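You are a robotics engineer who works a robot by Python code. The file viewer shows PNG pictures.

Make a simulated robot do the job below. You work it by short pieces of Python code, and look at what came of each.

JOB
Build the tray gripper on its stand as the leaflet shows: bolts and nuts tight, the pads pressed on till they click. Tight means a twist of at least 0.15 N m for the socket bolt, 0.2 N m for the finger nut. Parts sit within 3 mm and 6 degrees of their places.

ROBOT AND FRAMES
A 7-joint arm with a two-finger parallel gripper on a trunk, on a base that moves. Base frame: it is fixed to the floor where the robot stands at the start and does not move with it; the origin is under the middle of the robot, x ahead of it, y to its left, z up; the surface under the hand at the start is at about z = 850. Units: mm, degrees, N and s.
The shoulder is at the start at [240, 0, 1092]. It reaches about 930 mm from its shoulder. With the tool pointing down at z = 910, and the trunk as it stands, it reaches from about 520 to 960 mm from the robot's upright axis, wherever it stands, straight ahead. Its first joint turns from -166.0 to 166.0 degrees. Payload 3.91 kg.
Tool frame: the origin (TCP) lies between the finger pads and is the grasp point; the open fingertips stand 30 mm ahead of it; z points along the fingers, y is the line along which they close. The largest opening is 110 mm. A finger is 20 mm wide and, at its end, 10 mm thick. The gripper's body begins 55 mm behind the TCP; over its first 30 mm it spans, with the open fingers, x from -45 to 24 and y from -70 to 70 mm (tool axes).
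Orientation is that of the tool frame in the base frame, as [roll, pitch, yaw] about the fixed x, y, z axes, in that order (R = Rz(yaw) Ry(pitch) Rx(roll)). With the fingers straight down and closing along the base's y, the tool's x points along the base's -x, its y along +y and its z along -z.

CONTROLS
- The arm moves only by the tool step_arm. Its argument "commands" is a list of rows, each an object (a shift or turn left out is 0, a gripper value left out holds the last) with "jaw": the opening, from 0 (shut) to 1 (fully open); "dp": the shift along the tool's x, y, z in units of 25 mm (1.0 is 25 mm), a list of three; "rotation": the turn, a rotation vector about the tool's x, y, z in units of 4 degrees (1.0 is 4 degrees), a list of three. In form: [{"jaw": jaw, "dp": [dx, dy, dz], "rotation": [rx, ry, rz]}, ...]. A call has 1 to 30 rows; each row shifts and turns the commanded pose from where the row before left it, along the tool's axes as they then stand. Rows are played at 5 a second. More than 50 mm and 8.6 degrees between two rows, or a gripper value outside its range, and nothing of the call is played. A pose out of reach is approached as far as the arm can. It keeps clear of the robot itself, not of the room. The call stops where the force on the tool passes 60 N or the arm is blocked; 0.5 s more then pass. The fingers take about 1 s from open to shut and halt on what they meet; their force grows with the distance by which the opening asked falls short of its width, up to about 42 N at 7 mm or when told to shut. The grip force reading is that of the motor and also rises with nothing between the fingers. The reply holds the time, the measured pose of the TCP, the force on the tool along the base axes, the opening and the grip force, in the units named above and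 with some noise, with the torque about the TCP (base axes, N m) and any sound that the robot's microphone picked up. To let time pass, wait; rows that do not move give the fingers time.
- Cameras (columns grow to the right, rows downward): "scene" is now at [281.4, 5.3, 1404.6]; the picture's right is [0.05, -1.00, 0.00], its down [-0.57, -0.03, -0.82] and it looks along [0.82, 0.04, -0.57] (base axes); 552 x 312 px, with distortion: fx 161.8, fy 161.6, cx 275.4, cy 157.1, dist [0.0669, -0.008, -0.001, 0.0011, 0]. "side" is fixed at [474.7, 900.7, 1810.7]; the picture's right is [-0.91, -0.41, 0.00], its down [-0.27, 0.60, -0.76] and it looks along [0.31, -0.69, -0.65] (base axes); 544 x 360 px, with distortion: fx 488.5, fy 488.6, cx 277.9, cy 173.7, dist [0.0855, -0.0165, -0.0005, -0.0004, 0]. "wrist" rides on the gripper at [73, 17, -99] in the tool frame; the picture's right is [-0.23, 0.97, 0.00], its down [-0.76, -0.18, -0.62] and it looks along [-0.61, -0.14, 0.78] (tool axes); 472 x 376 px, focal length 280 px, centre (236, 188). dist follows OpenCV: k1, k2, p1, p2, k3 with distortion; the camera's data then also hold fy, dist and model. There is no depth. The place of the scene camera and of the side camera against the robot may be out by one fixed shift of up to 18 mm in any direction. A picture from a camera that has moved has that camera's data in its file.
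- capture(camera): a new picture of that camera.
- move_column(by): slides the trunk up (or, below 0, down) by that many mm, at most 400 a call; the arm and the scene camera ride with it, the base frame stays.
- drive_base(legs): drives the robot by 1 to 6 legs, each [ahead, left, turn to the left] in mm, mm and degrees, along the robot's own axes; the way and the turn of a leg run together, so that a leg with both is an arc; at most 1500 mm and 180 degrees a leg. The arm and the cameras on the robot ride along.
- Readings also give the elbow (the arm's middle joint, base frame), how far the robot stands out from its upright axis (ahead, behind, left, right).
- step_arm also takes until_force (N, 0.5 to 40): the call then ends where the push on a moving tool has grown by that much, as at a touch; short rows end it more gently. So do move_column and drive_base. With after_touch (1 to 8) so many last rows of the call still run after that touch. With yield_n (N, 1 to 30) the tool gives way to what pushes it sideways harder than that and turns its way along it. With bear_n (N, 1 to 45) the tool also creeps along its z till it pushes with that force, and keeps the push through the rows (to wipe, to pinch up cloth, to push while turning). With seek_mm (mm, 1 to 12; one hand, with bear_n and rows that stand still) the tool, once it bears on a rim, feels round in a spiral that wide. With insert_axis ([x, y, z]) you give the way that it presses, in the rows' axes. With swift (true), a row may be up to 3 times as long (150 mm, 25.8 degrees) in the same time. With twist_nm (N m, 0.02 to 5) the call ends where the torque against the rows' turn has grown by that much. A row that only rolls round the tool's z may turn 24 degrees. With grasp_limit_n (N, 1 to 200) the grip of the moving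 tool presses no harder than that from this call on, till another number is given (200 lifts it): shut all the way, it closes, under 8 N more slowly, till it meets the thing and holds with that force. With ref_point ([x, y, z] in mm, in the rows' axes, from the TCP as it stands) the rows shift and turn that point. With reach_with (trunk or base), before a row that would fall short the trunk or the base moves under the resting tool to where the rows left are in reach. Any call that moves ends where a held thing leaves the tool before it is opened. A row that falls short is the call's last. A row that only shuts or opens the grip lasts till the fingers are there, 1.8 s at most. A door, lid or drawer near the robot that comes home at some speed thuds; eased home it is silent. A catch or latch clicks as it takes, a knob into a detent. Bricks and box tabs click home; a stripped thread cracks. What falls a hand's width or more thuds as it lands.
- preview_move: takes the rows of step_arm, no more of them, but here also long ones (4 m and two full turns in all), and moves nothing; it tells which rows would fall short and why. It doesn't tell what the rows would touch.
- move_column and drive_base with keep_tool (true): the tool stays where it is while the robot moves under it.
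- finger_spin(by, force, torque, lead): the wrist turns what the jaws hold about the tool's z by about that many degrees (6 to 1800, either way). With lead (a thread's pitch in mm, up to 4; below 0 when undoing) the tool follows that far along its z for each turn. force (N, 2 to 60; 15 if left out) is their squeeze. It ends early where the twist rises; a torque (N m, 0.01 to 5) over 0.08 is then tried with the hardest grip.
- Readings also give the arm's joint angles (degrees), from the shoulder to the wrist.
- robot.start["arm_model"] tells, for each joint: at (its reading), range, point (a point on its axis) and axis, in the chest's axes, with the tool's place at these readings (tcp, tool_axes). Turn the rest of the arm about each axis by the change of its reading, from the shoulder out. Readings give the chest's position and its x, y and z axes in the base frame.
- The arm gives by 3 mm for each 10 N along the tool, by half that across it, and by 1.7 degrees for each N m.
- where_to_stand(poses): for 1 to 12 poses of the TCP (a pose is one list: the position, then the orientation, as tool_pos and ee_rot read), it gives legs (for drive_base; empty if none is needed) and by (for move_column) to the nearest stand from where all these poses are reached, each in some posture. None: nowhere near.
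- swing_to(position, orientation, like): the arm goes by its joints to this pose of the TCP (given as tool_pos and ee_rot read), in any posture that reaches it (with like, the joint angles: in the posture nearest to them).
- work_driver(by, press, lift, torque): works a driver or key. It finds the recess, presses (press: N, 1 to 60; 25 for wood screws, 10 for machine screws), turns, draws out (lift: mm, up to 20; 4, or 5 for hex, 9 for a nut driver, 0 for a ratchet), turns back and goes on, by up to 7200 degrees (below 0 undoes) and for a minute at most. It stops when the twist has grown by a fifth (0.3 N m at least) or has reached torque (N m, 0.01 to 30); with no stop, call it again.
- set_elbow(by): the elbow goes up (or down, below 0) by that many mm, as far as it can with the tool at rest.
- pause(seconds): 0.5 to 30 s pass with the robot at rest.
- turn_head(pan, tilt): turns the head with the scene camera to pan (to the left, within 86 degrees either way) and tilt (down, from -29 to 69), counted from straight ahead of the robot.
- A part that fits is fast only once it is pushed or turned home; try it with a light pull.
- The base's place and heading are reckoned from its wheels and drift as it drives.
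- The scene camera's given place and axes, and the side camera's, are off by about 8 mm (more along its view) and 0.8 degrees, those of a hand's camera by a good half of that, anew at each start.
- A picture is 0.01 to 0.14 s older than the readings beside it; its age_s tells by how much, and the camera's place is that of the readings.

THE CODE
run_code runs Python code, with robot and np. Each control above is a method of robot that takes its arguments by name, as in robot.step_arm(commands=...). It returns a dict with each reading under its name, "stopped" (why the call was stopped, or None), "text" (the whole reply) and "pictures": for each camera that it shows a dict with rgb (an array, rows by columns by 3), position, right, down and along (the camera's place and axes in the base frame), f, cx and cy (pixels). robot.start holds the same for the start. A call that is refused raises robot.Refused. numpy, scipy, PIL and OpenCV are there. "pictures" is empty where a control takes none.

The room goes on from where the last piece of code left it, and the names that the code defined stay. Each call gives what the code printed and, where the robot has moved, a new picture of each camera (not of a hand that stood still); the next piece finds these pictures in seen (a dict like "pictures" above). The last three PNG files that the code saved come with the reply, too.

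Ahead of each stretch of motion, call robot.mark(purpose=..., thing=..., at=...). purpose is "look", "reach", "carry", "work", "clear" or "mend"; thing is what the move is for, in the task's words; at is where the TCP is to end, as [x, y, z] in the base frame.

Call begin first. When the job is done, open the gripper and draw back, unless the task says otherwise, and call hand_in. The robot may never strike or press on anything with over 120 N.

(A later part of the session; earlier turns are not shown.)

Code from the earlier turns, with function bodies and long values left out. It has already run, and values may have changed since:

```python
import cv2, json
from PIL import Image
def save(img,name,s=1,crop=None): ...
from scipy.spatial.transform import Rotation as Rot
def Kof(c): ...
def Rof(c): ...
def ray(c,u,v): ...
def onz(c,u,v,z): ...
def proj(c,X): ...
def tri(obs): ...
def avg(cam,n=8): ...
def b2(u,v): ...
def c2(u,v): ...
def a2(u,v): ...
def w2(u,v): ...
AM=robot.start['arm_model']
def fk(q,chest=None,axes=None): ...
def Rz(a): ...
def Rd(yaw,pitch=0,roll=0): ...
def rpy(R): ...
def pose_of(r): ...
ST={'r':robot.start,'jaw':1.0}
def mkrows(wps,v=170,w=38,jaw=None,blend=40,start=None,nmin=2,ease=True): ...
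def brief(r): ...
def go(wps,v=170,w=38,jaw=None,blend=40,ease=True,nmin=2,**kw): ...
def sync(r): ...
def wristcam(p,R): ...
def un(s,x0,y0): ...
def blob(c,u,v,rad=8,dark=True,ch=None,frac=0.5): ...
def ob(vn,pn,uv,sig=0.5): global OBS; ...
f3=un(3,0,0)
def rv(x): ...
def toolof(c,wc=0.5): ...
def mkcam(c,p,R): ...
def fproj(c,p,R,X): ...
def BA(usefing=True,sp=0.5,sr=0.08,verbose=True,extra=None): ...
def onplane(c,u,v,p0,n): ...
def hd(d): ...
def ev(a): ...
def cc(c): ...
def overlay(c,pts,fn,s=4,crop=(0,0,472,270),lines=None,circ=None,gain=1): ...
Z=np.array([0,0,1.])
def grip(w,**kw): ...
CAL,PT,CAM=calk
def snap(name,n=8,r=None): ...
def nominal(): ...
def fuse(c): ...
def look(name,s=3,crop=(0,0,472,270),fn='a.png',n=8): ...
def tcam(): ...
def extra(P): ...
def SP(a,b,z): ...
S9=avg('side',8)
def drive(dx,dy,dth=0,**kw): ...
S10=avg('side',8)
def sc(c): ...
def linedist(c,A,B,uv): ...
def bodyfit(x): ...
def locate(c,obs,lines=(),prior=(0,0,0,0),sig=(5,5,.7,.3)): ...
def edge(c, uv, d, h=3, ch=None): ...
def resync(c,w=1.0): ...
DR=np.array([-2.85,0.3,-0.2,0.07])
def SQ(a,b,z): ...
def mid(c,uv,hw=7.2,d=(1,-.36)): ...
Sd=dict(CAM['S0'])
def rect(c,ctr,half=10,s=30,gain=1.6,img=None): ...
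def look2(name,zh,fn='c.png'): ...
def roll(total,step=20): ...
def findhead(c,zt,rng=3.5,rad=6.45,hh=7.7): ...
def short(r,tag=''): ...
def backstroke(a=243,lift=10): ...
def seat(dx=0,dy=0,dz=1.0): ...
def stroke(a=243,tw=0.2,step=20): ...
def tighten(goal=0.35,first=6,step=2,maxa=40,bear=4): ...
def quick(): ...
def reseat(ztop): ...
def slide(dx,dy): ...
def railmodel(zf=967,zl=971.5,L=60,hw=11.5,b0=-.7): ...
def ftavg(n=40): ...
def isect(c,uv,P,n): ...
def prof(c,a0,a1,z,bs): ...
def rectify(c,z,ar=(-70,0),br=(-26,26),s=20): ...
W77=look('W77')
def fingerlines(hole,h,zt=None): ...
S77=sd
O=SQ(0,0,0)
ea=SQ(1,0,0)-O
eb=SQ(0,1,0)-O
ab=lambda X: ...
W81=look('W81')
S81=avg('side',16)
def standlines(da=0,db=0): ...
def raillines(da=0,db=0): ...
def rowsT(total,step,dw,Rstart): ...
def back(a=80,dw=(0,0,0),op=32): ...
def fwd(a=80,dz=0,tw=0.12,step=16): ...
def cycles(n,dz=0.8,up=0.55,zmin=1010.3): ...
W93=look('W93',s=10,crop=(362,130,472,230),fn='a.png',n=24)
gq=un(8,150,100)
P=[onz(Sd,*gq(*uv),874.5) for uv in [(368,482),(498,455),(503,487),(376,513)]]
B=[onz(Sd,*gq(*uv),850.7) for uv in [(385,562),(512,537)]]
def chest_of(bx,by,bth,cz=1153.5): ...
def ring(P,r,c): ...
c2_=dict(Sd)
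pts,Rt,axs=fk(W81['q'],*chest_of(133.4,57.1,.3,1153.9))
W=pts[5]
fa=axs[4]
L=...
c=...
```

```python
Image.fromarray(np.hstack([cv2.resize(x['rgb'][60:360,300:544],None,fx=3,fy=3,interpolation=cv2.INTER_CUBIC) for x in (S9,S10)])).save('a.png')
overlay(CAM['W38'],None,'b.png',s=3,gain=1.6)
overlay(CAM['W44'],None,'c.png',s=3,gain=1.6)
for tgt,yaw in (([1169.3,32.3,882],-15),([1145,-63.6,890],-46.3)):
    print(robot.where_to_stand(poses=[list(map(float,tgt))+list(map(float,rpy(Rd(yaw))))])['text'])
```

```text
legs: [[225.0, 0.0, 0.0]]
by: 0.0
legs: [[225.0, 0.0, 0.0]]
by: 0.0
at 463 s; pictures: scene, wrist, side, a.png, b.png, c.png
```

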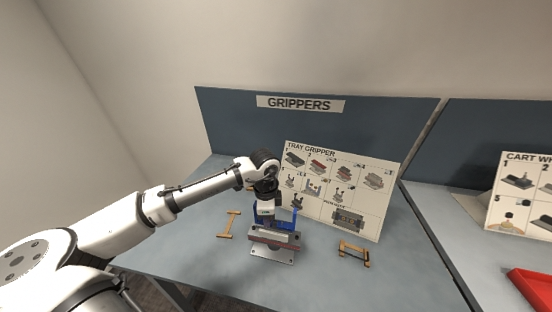

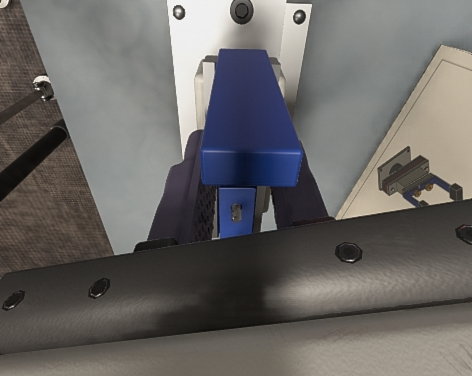

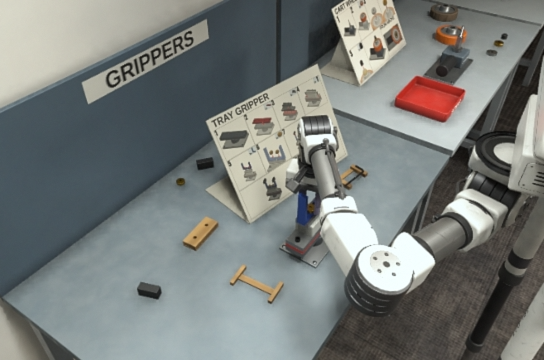

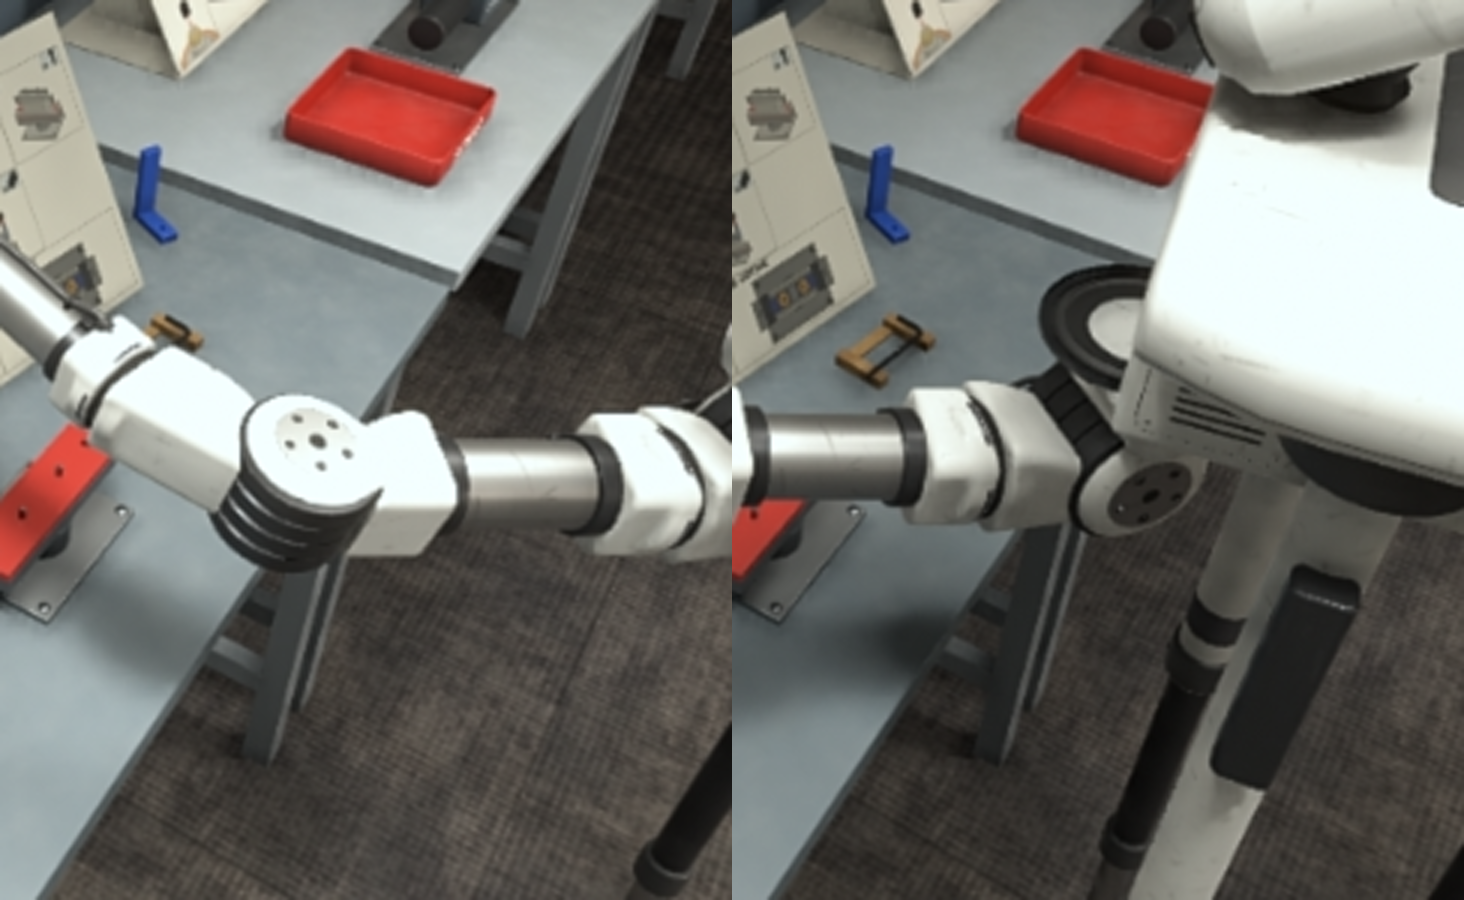

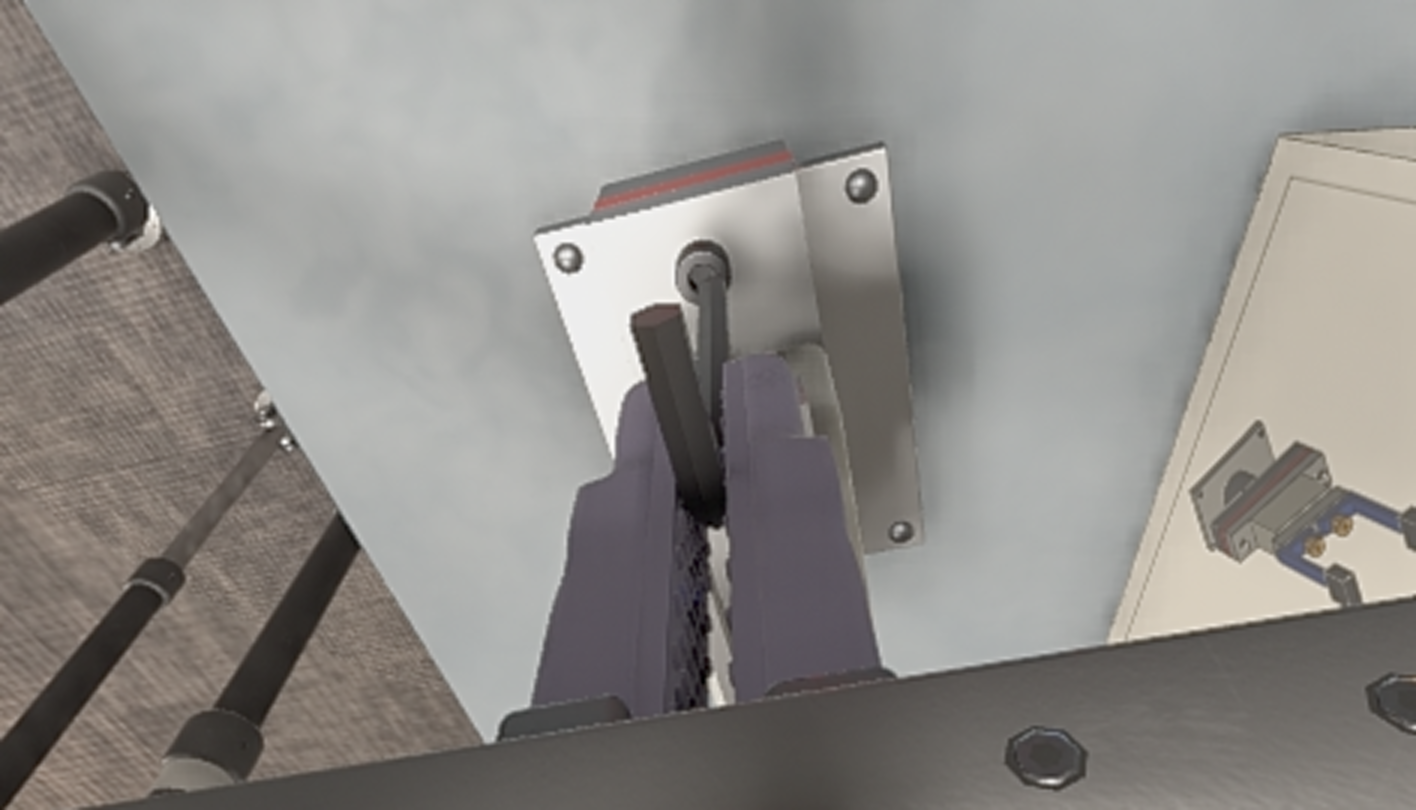

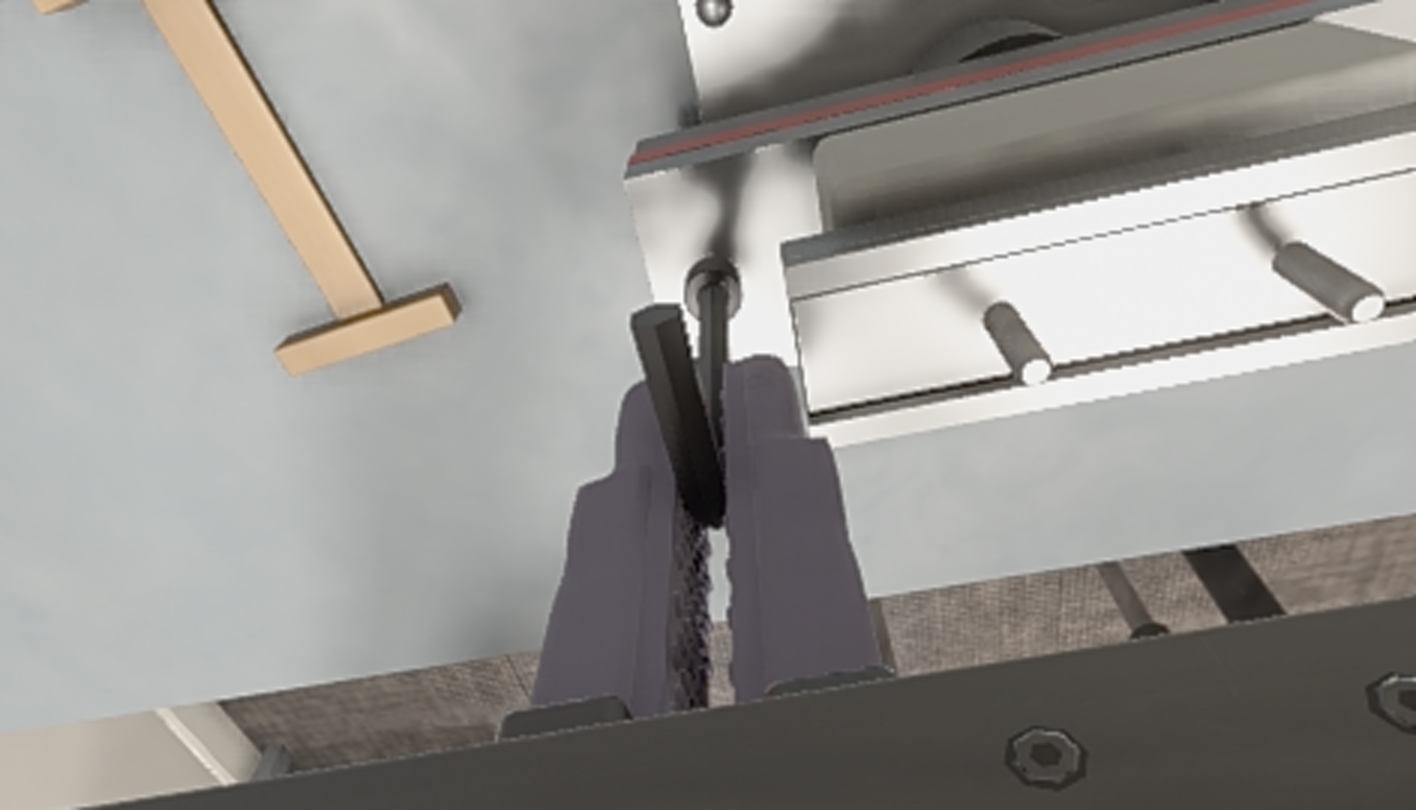

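```python
g4=un(4,300,60)
X,e=tri([(Sd,*g4(845,860)),(CAM['W38'],*f3(212,748))]);print('collar rel base',X-[133.4,57.1,0],e)
X2,e=tri([(Sd,*g4(700,1130)),(CAM['W74'],*f3(275,405))]);print('low collar rel base',X2-[133.4,57.1,0],e)
LB0=np.array([912.3,94.3,852.]);LU=np.array([1056.1,40.3,1109.1])-LB0;LV=np.array([-146.,-396,0])
BN=ev(-10.15);BP=np.array([1233.2,32.3,0])
OFF=np.zeros(3)
def spheres(q,base,cz=1153.5,op=42):
    pts,Rt,axs=fk(q,*chest_of(*base,cz));W=pts[5];fa=axs[4];S=[]
    for t in np.linspace(0,1,7): S.append((pts[1]*(1-t)+pts[3]*t,62,'upper'))
    for d,r in [(0,47),(45,43),(65,42),(90,36),(115,36),(140,36),(165,36),(190,42),(220,46),(260,48),(300,50)]: S.append((W-d*fa,r,'fore%d'%d))
    T=pts[7]
    for z in (-160,-135,-120): S.append((T+Rt@[0,0,z],40,'flange'))
    for z in (-60,-85,-105):
        for x in (-19,19):
            for y in (-65,0,65): S.append((T+Rt@[x,y,z],7,'body'))
        for y in(-16,16): S.append((T+Rt@[-40,y,z],7,'conn'))
    S.append((T+Rt@[74,17,-104],24,'cam'))
    for z in (22,0,-25):
        for s in(-1,1): S.append((T+Rt@[0,s*(op/2+6),z],11,'finger'))
    return np.array([s[0] for s in S]),np.array([s[1] for s in S]),[s[2] for s in S],pts,Rt
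def clear(q,base,cz=1153.5,op=42,top=1060):
    C,R_,N,pts,Rt=spheres(q,base,cz,op);C=C-OFF
    d=C-LB0;u=np.clip(d@LU/(LU@LU),0,1);v=np.clip(d@LV/(LV@LV),0,1)
    dl=np.linalg.norm(d-u[:,None]*LU-v[:,None]*LV,axis=1)-R_-2
    db=np.hypot((BP-C)@BN,np.maximum(C[:,2]-1265,0))-R_
    a=np.abs((C-O)@ea);b=np.abs((C-O)@eb)
    du=np.sqrt(np.maximum(np.abs(a-60.5)-5,0)**2+np.maximum(b-11,0)**2+np.maximum(C[:,2]-top,0)**2)-R_
    return {k:(round(float(x.min()),0),N[int(x.argmin())]) for k,x in (('leaf',dl),('board',db),('upr',du))}
QL=np.array(AM['range'])
def jac(q,base,cz):
    pts,Rt,axs=fk(q,*chest_of(*base,cz))
    J=np.array([np.r_[np.cross(axs[i],pts[7]-pts[i])/1000,axs[i]] for i in range(7)]).T
    return J,pts,Rt
def ik(q,p,R,base,cz=1153.5,n=30):
    q=np.array(q,float)
    for i in range(n):
        J,pts,Rt=jac(q,base,cz);e=np.r_[(p-pts[7])/1000,Rot.from_matrix(R@Rt.T).as_rotvec()]
        if np.linalg.norm(e)<1e-5: break
        dq=np.degrees(J.T@np.linalg.solve(J@J.T+1e-6*np.eye(6),e));q+=dq*min(1,6/np.abs(dq).max())
    return q,np.linalg.norm(e)
def swivel(q,base,ez,cz=1153.5):
    J,pts,R=jac(q,base,cz);p=pts[7];q=np.array(q,float)
    for i in range(200):
        J,pts,Rt=jac(q,base,cz);nvec=np.linalg.svd(J)[2][-1]
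        dz=fk(q+nvec,*chest_of(*base,cz))[0][3][2]-pts[3][2];err=ez-pts[3][2]
        if abs(err)<1 or abs(dz)<0.25: break
        qn,_=ik(q+nvec*np.clip(err/dz,-2,2),p,R,base,cz)
        if (qn<QL[:,0]+1).any() or (qn>QL[:,1]-1).any(): break
        q=qn
    return q
NUT2=np.array([1169.3,32.3,882]);PAD2=np.array([1145,-63.6,890])
for base in [(358,58,0),(340,150,0),(375,150,0),(390,250,0),(350,300,0),(400,300,0),(380,330,-10),(410,350,0)]:
    sh=chest_of(*base)[0]+100*ev(base[2])
    print('base',base,'table gap of leg',round(547+.18*(base[1]-80)-base[0]-(X[0]-133.4)-40),'stud dist',round(np.linalg.norm((SQ(-24,0,0)-sh)[:2])),round(np.linalg.norm((SQ(60,0,0)-sh)[:2])))
    for nm,p,yaw in (('nut',NUT2,-20),('pad',PAD2,-46.3)):
        q,e=ik(W81['q'],p,Rd(yaw),base,n=80)
        if e>1e-3: print('  ',nm,'out');continue
        for ez in (1180,1260,1330):
            q2=swivel(q,base,ez);print('  ',nm,round(fk(q2,*chest_of(*base))[0][3][2]),q2.round(),clear(q2,base))
```

```text
collar rel base [ 110.48 -167.88  737.29] [array([-2.77,  6.26]), array([0.94, 8.26])]
low collar rel base [ 118.44 -156.3   444.69] [array([ 0.23, -0.18]), array([ 0.06, -0.32])]
base (358, 58, 0) table gap of leg 35 stud dist 139 171
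   nut 1179 [-38.  96. 106.  85. -97. -74. -25.] {'leaf': (34.0, 'fore65'), 'board': (14.0, 'conn'), 'upr': (46.0, 'upper')}
   nut 1260 [ -31.  110.  126.   85. -118.  -59.  -20.] {'leaf': (32.0, 'fore65'), 'board': (14.0, 'conn'), 'upr': (74.0, 'upper')}
   nut 1308 [ -20.  120.  145.   85. -138.  -48.   -9.] {'leaf': (32.0, 'fore65'), 'board': (14.0, 'conn'), 'upr': (86.0, 'upper')}
   pad 1179 [-30.  95. 104.  88. -96. -76. -10.] {'leaf': (-12.0, 'fore140'), 'board': (9.0, 'body'), 'upr': (44.0, 'upper')}
   pad 1260 [ -24.  110.  123.   88. -115.  -60.   -6.] {'leaf': (17.0, 'fore115'), 'board': (9.0, 'body'), 'upr': (76.0, 'upper')}
   pad 1320 [ -11.  122.  145.   88. -139.  -47.    6.] {'leaf': (36.0, 'fore90'), 'board': (9.0, 'body'), 'upr': (84.0, 'upper')}
base (340, 150, 0) table gap of leg 69 stud dist 185 172
   nut 1180 [ -25.   96.  108.   77. -100.  -74.  -29.] {'leaf': (39.0, 'fore65'), 'board': (14.0, 'conn'), 'upr': (62.0, 'upper')}
   nut 1260 [ -17.  111.  132.   77. -125.  -58.  -22.] {'leaf': (35.0, 'fore65'), 'board': (14.0, 'conn'), 'upr': (80.0, 'upper')}
   nut 1288 [ -10.  117.  146.   77. -140.  -52.  -15.] {'leaf': (33.0, 'fore65'), 'board': (14.0, 'conn'), 'upr': (87.0, 'upper')}
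   pad 1180 [ -16.   96.  107.   76. -100.  -75.  -12.] {'leaf': (-8.0, 'fore140'), 'board': (9.0, 'body'), 'upr': (53.0, 'upper')}
   pad 1260 [  -8.  111.  130.   76. -124.  -60.   -5.] {'leaf': (18.0, 'fore115'), 'board': (9.0, 'body'), 'upr': (76.0, 'upper')}
   pad 1291 [  -0.  117.  145.   76. -140.  -53.    2.] {'leaf': (28.0, 'fore115'), 'board': (9.0, 'body'), 'upr': (86.0, 'upper')}
base (375, 150, 0) table gap of leg 34 stud dist 157 137
   nut 1180 [-30.  96. 106.  86. -97. -74. -35.] {'leaf': (45.0, 'fore65'), 'board': (14.0, 'conn'), 'upr': (57.0, 'upper')}
   nut 1259 [ -22.  110.  125.   86. -116.  -59.  -30.] {'leaf': (42.0, 'fore65'), 'board': (14.0, 'conn'), 'upr': (73.0, 'upper')}
   nut 1312 [ -11.  121.  146.   86. -139.  -47.  -19.] {'leaf': (38.0, 'fore65'), 'board': (14.0, 'conn'), 'upr': (79.0, 'upper')}
   pad 1180 [-19.  96. 105.  85. -97. -76. -18.] {'leaf': (3.0, 'fore140'), 'board': (9.0, 'body'), 'upr': (48.0, 'upper')}
   pad 1260 [ -13.  110.  124.   85. -117.  -60.  -13.] {'leaf': (22.0, 'fore115'), 'board': (9.0, 'body'), 'upr': (70.0, 'upper')}
   pad 1314 [  -1.  121.  145.   85. -139.  -48.   -2.] {'leaf': (37.0, 'fore90'), 'board': (9.0, 'body'), 'upr': (78.0, 'upper')}
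base (390, 250, 0) table gap of leg 37 stud dist 226 168
   nut 1179 [-18.  96. 107.  82. -98. -74. -43.] {'leaf': (53.0, 'fore65'), 'board': (14.0, 'conn'), 'upr': (103.0, 'upper')}
   nut 1259 [ -10.  110.  127.   82. -119.  -59.  -37.] {'leaf': (48.0, 'fore65'), 'board': (14.0, 'conn'), 'upr': (106.0, 'upper')}
   nut 1301 [  -0.  119.  145.   82. -139.  -49.  -28.] {'leaf': (43.0, 'fore65'), 'board': (14.0, 'conn'), 'upr': (106.0, 'upper')}
   pad 1180 [  -6.   96.  107.   77. -100.  -75.  -23.] {'leaf': (13.0, 'fore140'), 'board': (9.0, 'body'), 'upr': (88.0, 'upper')}
   pad 1259 [   3.  111.  130.   77. -124.  -60.  -16.] {'leaf': (25.0, 'fore115'), 'board': (9.0, 'body'), 'upr': (98.0, 'upper')}
   pad 1293 [  11.  117.  146.   77. -141.  -52.   -8.] {'leaf': (33.0, 'fore115'), 'board': (9.0, 'body'), 'upr': (99.0, 'upper')}
base (350, 300, 0) table gap of leg 86 stud dist 289 232
   nut 1180 [  -6.   96.  111.   65. -105.  -74.  -36.] {'leaf': (46.0, 'fore65'), 'board': (14.0, 'conn'), 'upr': (130.0, 'upper')}
   nut 1260 [   7.  112.  146.   65. -142.  -57.  -24.] {'leaf': (37.0, 'fore65'), 'board': (14.0, 'conn'), 'upr': (131.0, 'upper')}
   nut 1259 [   7.  111.  145.   65. -141.  -57.  -25.] {'leaf': (37.0, 'fore65'), 'board': (14.0, 'conn'), 'upr': (131.0, 'upper')}
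   pad 1180 [   7.   96.  113.   56. -109.  -75.  -13.] {'leaf': (-4.0, 'fore140'), 'board': (9.0, 'body'), 'upr': (100.0, 'upper')}
   pad 1240 [  17.  108.  145.   56. -142.  -62.   -4.] {'leaf': (13.0, 'fore115'), 'board': (9.0, 'body'), 'upr': (106.0, 'upper')}
   pad 1240 [  17.  108.  145.   56. -142.  -62.   -4.] {'leaf': (13.0, 'fore115'), 'board': (9.0, 'body'), 'upr': (106.0, 'upper')}
base (400, 300, 0) table gap of leg 36 stud dist 267 200
   nut 1180 [-11.  96. 107.  79. -99. -74. -46.] {'leaf': (56.0, 'fore45'), 'board': (14.0, 'conn'), 'upr': (134.0, 'upper')}
   nut 1260 [  -3.  111.  130.   79. -123.  -58.  -39.] {'leaf': (51.0, 'fore65'), 'board': (14.0, 'conn'), 'upr': (135.0, 'upper')}
   nut 1294 [   5.  118.  146.   79. -140.  -51.  -31.] {'leaf': (46.0, 'fore65'), 'board': (14.0, 'conn'), 'upr': (134.0, 'upper')}
   pad 1180 [   2.   96.  108.   71. -102.  -75.  -24.] {'leaf': (16.0, 'fore115'), 'board': (9.0, 'body'), 'upr': (115.0, 'upper')}
   pad 1259 [  11.  111.  135.   71. -130.  -59.  -16.] {'leaf': (26.0, 'fore115'), 'board': (9.0, 'body'), 'upr': (120.0, 'upper')}
   pad 1278 [  16.  115.  146.   71. -142.  -55.  -11.] {'leaf': (30.0, 'fore115'), 'board': (9.0, 'body'), 'upr': (119.0, 'upper')}
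base (380, 330, -10) table gap of leg 62 stud dist 266 205
   nut 1180 [ -21.   96.  108.   75. -101.  -74.  -42.] {'leaf': (52.0, 'fore65'), 'board': (14.0, 'conn'), 'upr': (127.0, 'upper')}
   nut 1260 [ -11.  111.  134.   75. -128.  -58.  -34.] {'leaf': (45.0, 'fore65'), 'board': (14.0, 'conn'), 'upr': (130.0, 'upper')}
   nut 1283 [  -5.  116.  146.   75. -141.  -53.  -28.] {'leaf': (42.0, 'fore65'), 'board': (14.0, 'conn'), 'upr': (128.0, 'upper')}
   pad 1180 [  -8.   96.  109.   67. -103.  -75.  -20.] {'leaf': (7.0, 'fore140'), 'board': (9.0, 'body'), 'upr': (105.0, 'upper')}
   pad 1260 [   3.  112.  141.   67. -137.  -59.   -9.] {'leaf': (22.0, 'fore115'), 'board': (9.0, 'body'), 'upr': (111.0, 'upper')}
   pad 1268 [   5.  113.  146.   67. -142.  -57.   -7.] {'leaf': (24.0, 'fore115'), 'board': (9.0, 'body'), 'upr': (111.0, 'upper')}
base (410, 350, 0) table gap of leg 35 stud dist 311 239
   nut 1180 [  -4.   96.  108.   75. -101.  -74.  -48.] {'leaf': (58.0, 'fore45'), 'board': (14.0, 'conn'), 'upr': (170.0, 'upper')}
   nut 1260 [   5.  111.  134.   75. -127.  -58.  -40.] {'leaf': (52.0, 'fore65'), 'board': (14.0, 'conn'), 'upr': (169.0, 'upper')}
   nut 1283 [  11.  116.  145.   75. -140.  -53.  -35.] {'leaf': (47.0, 'fore65'), 'board': (14.0, 'conn'), 'upr': (165.0, 'upper')}
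   pad 1180 [  10.   96.  110.   63. -105.  -75.  -24.] {'leaf': (16.0, 'fore115'), 'board': (9.0, 'body'), 'upr': (144.0, 'upper')}
   pad 1259 [  23.  112.  146.   63. -142.  -59.  -12.] {'leaf': (24.0, 'fore115'), 'board': (9.0, 'body'), 'upr': (143.0, 'upper')}
   pad 1259 [  23.  112.  146.   63. -142.  -59.  -12.] {'leaf': (24.0, 'fore115'), 'board': (9.0, 'body'), 'upr': (143.0, 'upper')}
at 463 s; pictures: none, as the robot has not moved
```

```python
print('table corners',onz(Sd,3,299,850.7),onz(Sd,270,358,850.7),onz(Sd,447,157,850.7),onz(Sd,60,356,850.7))
print('right front leg foot',onz(Sd,*g4(362,1018),0))
poses={'nut2':(NUT2,-20,1200),'studR':(SQ(-24.3,-.4,1011),-60,1200),'studR2':(SQ(-24.3,-.4,1011),-140,1170),'pad2':(PAD2,-46.3,1260),'upR':(SQ(-61,-.4,1083),-100,1250),'pad1':(np.array([1024,387.5,890]),-80,1200),'upL':(SQ(60,-.4,1083),-100,1250)}
print(robot.where_to_stand(poses=[list(map(float,p))+list(map(float,rpy(Rd(y)))) for p,y,_ in poses.values()])['text'])
for base in [(415,380,-10),(420,410,-10),(426,440,-10)]:
    print('base',base,'edge dist',(547+.18*base[1]-base[0])*.984)
    q=np.array(W81['q'])
    for nm,(p,yaw,ez) in poses.items():
        q,e=ik(q,p,Rd(yaw),base,n=120)
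        if e>1e-3: print('  ',nm,'out');continue
        q=swivel(q,base,ez);print('  ',nm,fk(q,*chest_of(*base))[0][3].round(),q.round(),clear(q,base))
```

```text
table corners [1311.96  532.7   850.7 ] [699.79 415.03 850.7 ] [ 481.03 -425.15  850.7 ] [1097.42  587.72  850.7 ]
right front leg foot [ 516.24 -397.93    0.  ]
legs: [[225.0, 0.0, 0.0]]
by: -200.0
base (415, 380, -10) edge dist 197.19359999999998
   nut2 [1007.  335. 1200.] [ -15.  100.  113.   77. -105.  -70.  -48.] {'leaf': (57.0, 'fore45'), 'board': (14.0, 'conn'), 'upr': (162.0, 'upper')}
   studR [1004.  291. 1200.] [  -8.   96.   80.  141. -102.  -91.  -84.] {'leaf': (173.0, 'fore260'), 'board': (209.0, 'upper'), 'upr': (4.0, 'conn')}
   studR2 [1006.  285. 1170.] [  -7.   91.   78.  141. -100.  -96.   -5.] {'leaf': (159.0, 'fore260'), 'board': (206.0, 'upper'), 'upr': (4.0, 'conn')}
   pad2 [ 967.  205. 1260.] [   9.  112.  142.   66. -138.  -59.  -14.] {'leaf': (26.0, 'fore115'), 'board': (9.0, 'body'), 'upr': (139.0, 'upper')}
   upR [ 766.  309. 1494.] [ -13.  161.   93.  132. -156.  -50.   -0.] {'leaf': (196.0, 'finger'), 'board': (422.0, 'body'), 'upr': (5.0, 'finger')}
   pad1 [ 856.  525. 1384.] [ -57.  134.  135.  127. -115.  -34.   32.] {'leaf': (266.0, 'conn'), 'board': (194.0, 'body'), 'upr': (174.0, 'upper')}
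   upL [ 729.  430. 1494.] [ -71.  157.   47.  148. -158.  -50.   11.] {'leaf': (215.0, 'finger'), 'board': (423.0, 'body'), 'upr': (5.0, 'finger')}
base (420, 410, -10) edge dist 197.58719999999994
   nut2 [1011.  337. 1200.] [ -10.  100.  114.   73. -107.  -70.  -48.] {'leaf': (58.0, 'fore45'), 'board': (14.0, 'conn'), 'upr': (183.0, 'upper')}
   studR [1004.  291. 1200.] [  -3.   97.   81.  136. -101.  -91.  -84.] {'leaf': (173.0, 'fore260'), 'board': (209.0, 'upper'), 'upr': (4.0, 'conn')}
   studR2 [1005.  286. 1170.] [ -2.  92.  79. 136. -99. -96.  -5.] {'leaf': (159.0, 'fore260'), 'board': (207.0, 'upper'), 'upr': (4.0, 'conn')}
   pad2 [ 961.  206. 1252.] [  15.  110.  145.   61. -142.  -60.  -13.] {'leaf': (23.0, 'fore115'), 'board': (9.0, 'body'), 'upr': (150.0, 'upper')}
   upR [ 767.  311. 1492.] [   2.  162.  106.  127. -157.  -50.   -0.] {'leaf': (196.0, 'finger'), 'board': (422.0, 'body'), 'upr': (5.0, 'finger')}
   pad1 [ 877.  499. 1406.] [ -45.  139.  145.  129. -124.  -27.   34.] {'leaf': (266.0, 'conn'), 'board': (194.0, 'body'), 'upr': (198.0, 'upper')}
   upL [ 711.  419. 1507.] [ -71.  165.   47.  144. -165.  -47.   16.] {'leaf': (215.0, 'finger'), 'board': (423.0, 'body'), 'upr': (5.0, 'finger')}
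base (426, 440, -10) edge dist 196.99680000000004
   nut2 [1013.  339. 1200.] [  -5.  100.  116.   70. -109.  -70.  -49.] {'leaf': (58.0, 'fore45'), 'board': (14.0, 'conn'), 'upr': (202.0, 'upper')}
   studR [1002.  293. 1200.] [   2.   97.   82.  131. -100.  -92.  -83.] {'leaf': (173.0, 'finger'), 'board': (211.0, 'upper'), 'upr': (4.0, 'conn')}
   studR2 [1003.  288. 1170.] [  2.  92.  80. 131. -98. -97.  -4.] {'leaf': (161.0, 'fore260'), 'board': (209.0, 'upper'), 'upr': (4.0, 'conn')}
   pad2 [ 959.  213. 1235.] [  19.  108.  145.   54. -143.  -63.  -13.] {'leaf': (18.0, 'fore115'), 'board': (9.0, 'body'), 'upr': (159.0, 'upper')}
   upR [ 790.  315. 1480.] [  11.  157.  111.  122. -153.  -53.   -5.] {'leaf': (196.0, 'finger'), 'board': (422.0, 'body'), 'upr': (5.0, 'finger')}
   pad1 [ 891.  505. 1410.] [ -39.  140.  146.  130. -124.  -26.   29.] {'leaf': (266.0, 'conn'), 'board': (194.0, 'body'), 'upr': (223.0, 'upper')}
   upL [ 714.  417. 1511.] [ -59.  169.   56.  140. -167.  -47.   15.] {'leaf': (215.0, 'finger'), 'board': (423.0, 'body'), 'upr': (5.0, 'finger')}
at 463 s; pictures: scene, wrist, side
```

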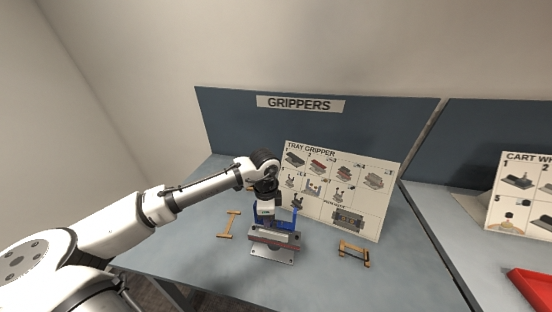

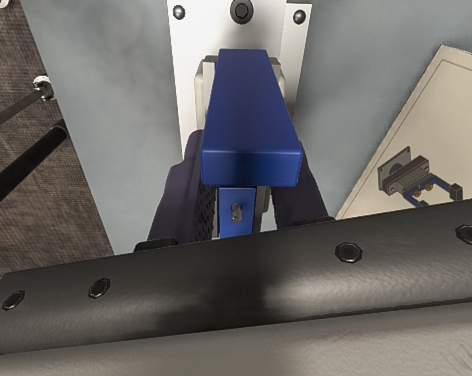

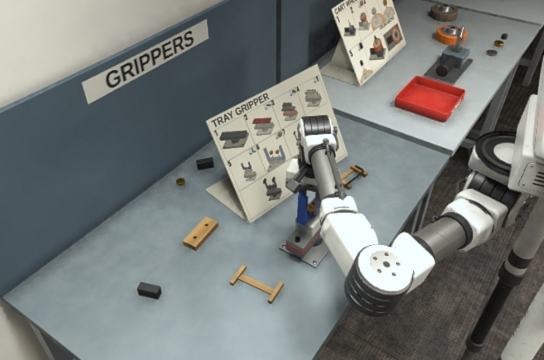

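```python
print(robot.start['text'])
print('thin leg foot',tri([(CAM['W74'],*f3(232,335)),(CAM['W38'],*f3(278,425))]))
print('left leg foot',tri([(CAM['W74'],*f3(45,95)),(CAM['W38'],*f3(125,215))]))
save(CAM['W71']['rgb'],'a.png',5,(0,0,200,260))
save(CAM['W1']['rgb'],'b.png',3,(0,0,472,290))
save(CAM['W0']['rgb'],'c.png',3,(0,0,472,290))
```

```text
t: 0.0
tool_pos: [532.0, -296.3, 1163.8]
ee_rot: [-180.0, 0.0, 180.0]
contact_force: [0.1, 0.0, 0.4]
ft_torque: [-0.02, 0.02, -0.02]
width: 110.1
grip_force: 0.1
joint angles: [-10.6, 108.7, 61.4, 103.7, -116.7, -111.3, -103.0]
elbow: [573.7, 31.9, 1222.2]
trunk travel left (down, up): [-607.0, 76.0]
robot x, y, heading: [0.5, 1.0, 0.2]
stands out: [644.0, 340.0, 340.0, 367.0]
chest position: [140.3, -0.4, 1090.7]
chest axes: [[1.0, 0.0, 0.0], [0.0, 1.0, 0.0], [0.0, 0.0, 1.0]]
head pan, tilt: [2.7, 34.9]
thin leg foot (array([-10.4 , -91.94,  69.27]), [array([-1.29,  0.35]), array([ 1.19, -0.38])])
left leg foot (array([  7.2 , 209.25,  66.67]), [array([ 0.94, -0.27]), array([-0.84,  0.3 ])])
at 463 s; pictures: a.png, b.png, c.png
```

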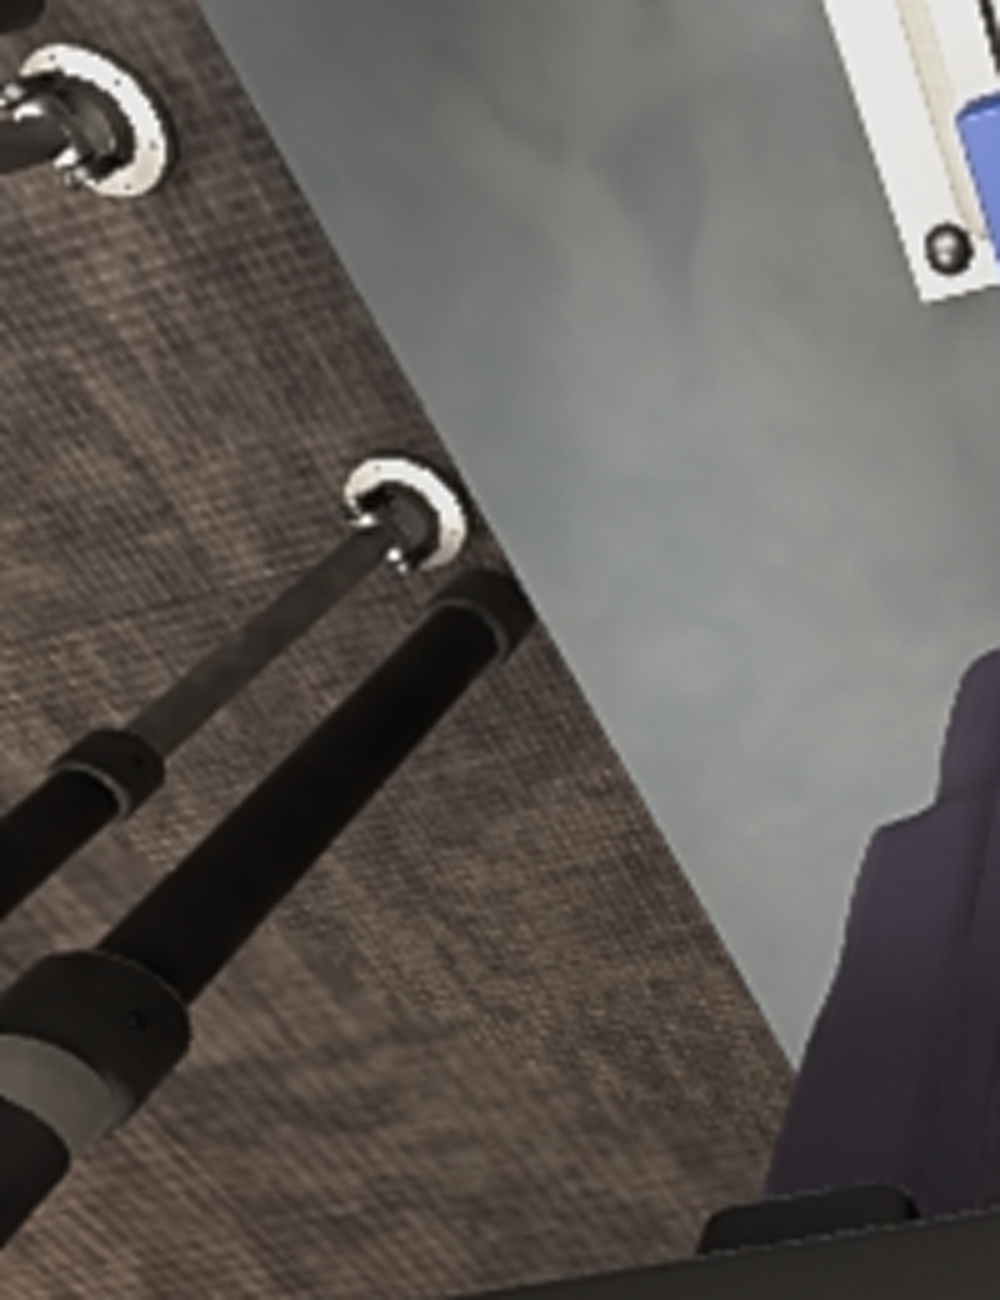

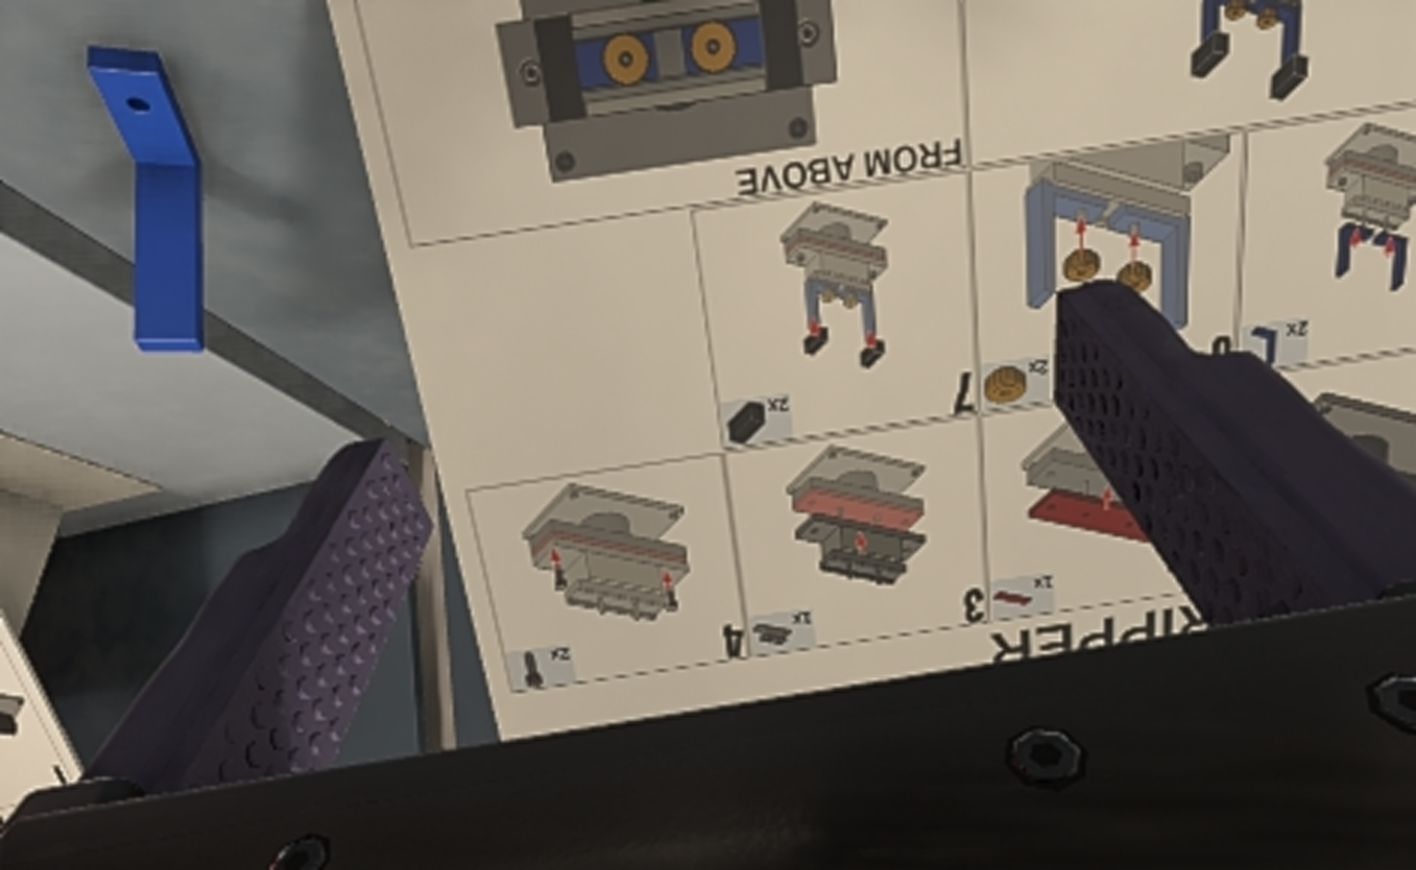

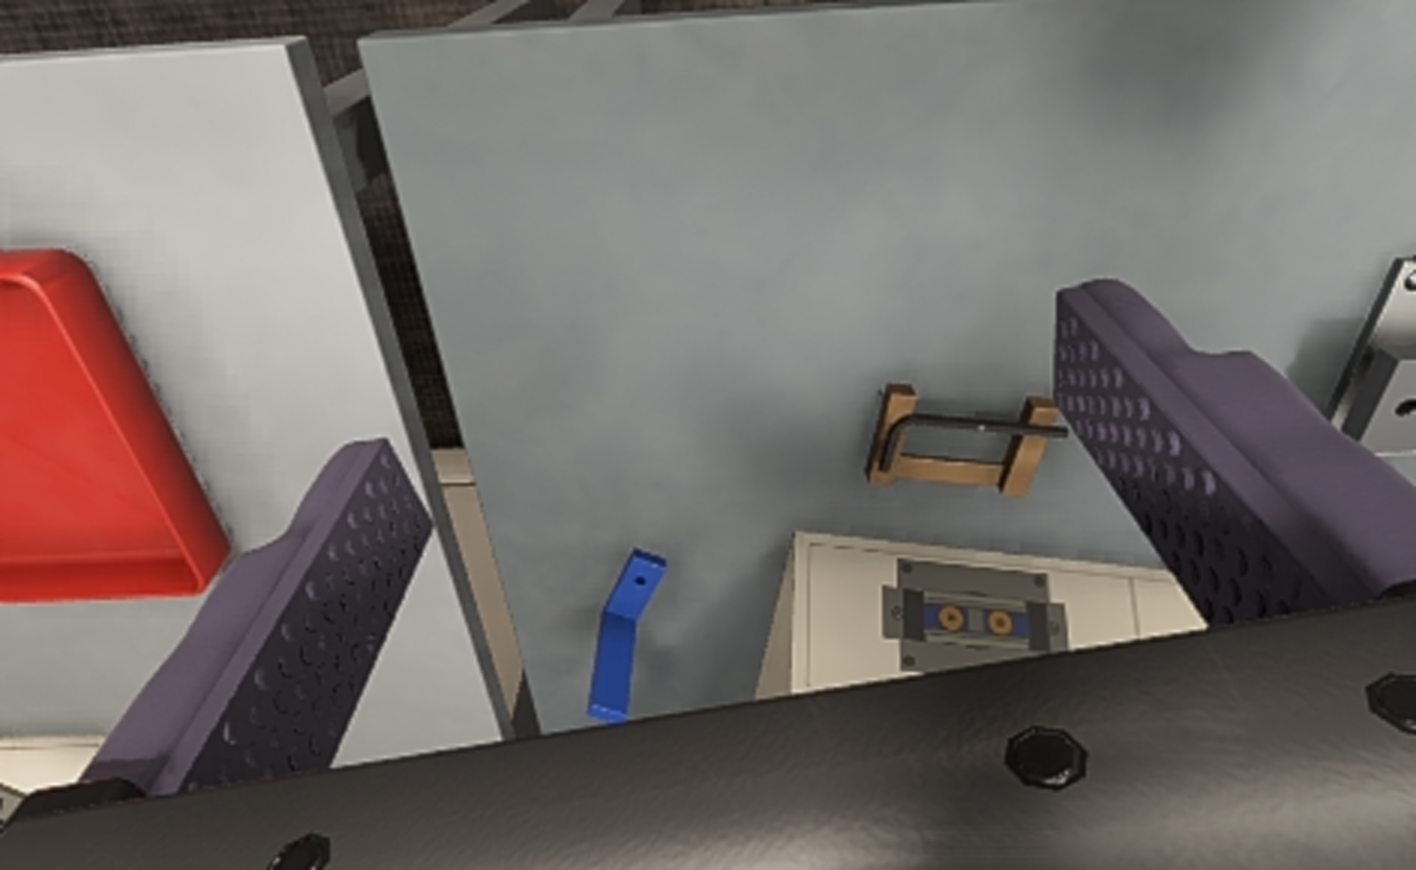

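```python
resync(W93,0.7);p=ST['p'].copy()
out=SQ(26,-60,1052)
robot.mark(purpose='clear',thing='first finger nut',at=[float(x) for x in out])
grip(42)
r=go([(p+[0,0,28],Rd(-85),80),(SQ(24,-35,1048),Rd(-68)),(out,Rd(-48))],v=120,w=36,blend=20)
W94=look('W94',fn='b.png')
robot.mark(purpose='reach',thing='second finger nut',at=[1169,32,882])
r=drive(290-133.4,275-57.1,0)
W95=look('W95')
BC=np.array([1089.5,28.7,853.])
overlay(W95,[NUT2+[0,0,-19.5],BC,PAD2+[0,0,-15.5],LB0],'a.png',s=3,lines=[[BP+850.7*Z+t*ev(79.85) for t in (-200,200)]])
```

```text
t 463.3 pos [743.1, 98.9, 1009.9] rot [179.9, 0.0, 94.3] F [-1.2, -0.2, -0.4] T [0.0, 0.01, 0.02] w 41.7 g 0.0 
  q [-70.2, 93.6, 80.6, 128.0, -98.7, -95.2, 27.3] elb [524.3, 385.9, 1175.5] base [133.4, 57.1, 0.3] chest z 1149.1 stopped: None
  >> mean force: [-0.48, 1.56, 1.73]
  >> joints allow a turn about the tool's z of: [140.0, -200.0]
t 465.6 pos [802.0, 88.7, 1051.2] rot [179.8, 0.1, 131.2] F [0.4, -0.5, 0.2] T [0.0, -0.01, -0.05] w 41.7 g 0.1 
  q [-62.9, 100.0, 79.7, 115.5, -103.5, -94.8, -5.1] elb [563.3, 359.4, 1216.2] base [133.4, 57.1, 0.3] chest z 1148.9 stopped: None
  >> joints allow a turn about the tool's z of: [180.0, -170.0]
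  err [ 0.41 -1.1  -0.8 ] [ 0.06 -0.22 -0.8 ]
W94 tool fused [ 801.92   88.47 1051.49] vs cmd [ 0.33 -1.33 -0.51] [ 0.06 -0.14 -0.76] reading-fused [ 0.08  0.23 -0.29]
t 468.0 pos [956.3, 302.5, 1051.0] rot [179.9, 0.0, 131.0] F [-0.7, 1.0, 1.0] T [-0.01, 0.01, 0.05] w 41.7 g 0.0 
  q [-63.0, 100.0, 79.7, 115.5, -103.5, -94.8, -5.1] elb [713.6, 572.8, 1217.3] base [283.2, 274.2, 0.0] chest z 1149.4 stopped: None
W95 tool fused [ 956.47  302.14 1050.95] vs cmd [ 4.92 -1.26 -1.05] [ 0.1  -0.08 -0.62] reading-fused [-0.17  0.36  0.05]
at 468 s; pictures: scene, wrist, side, b.png, a.png
```

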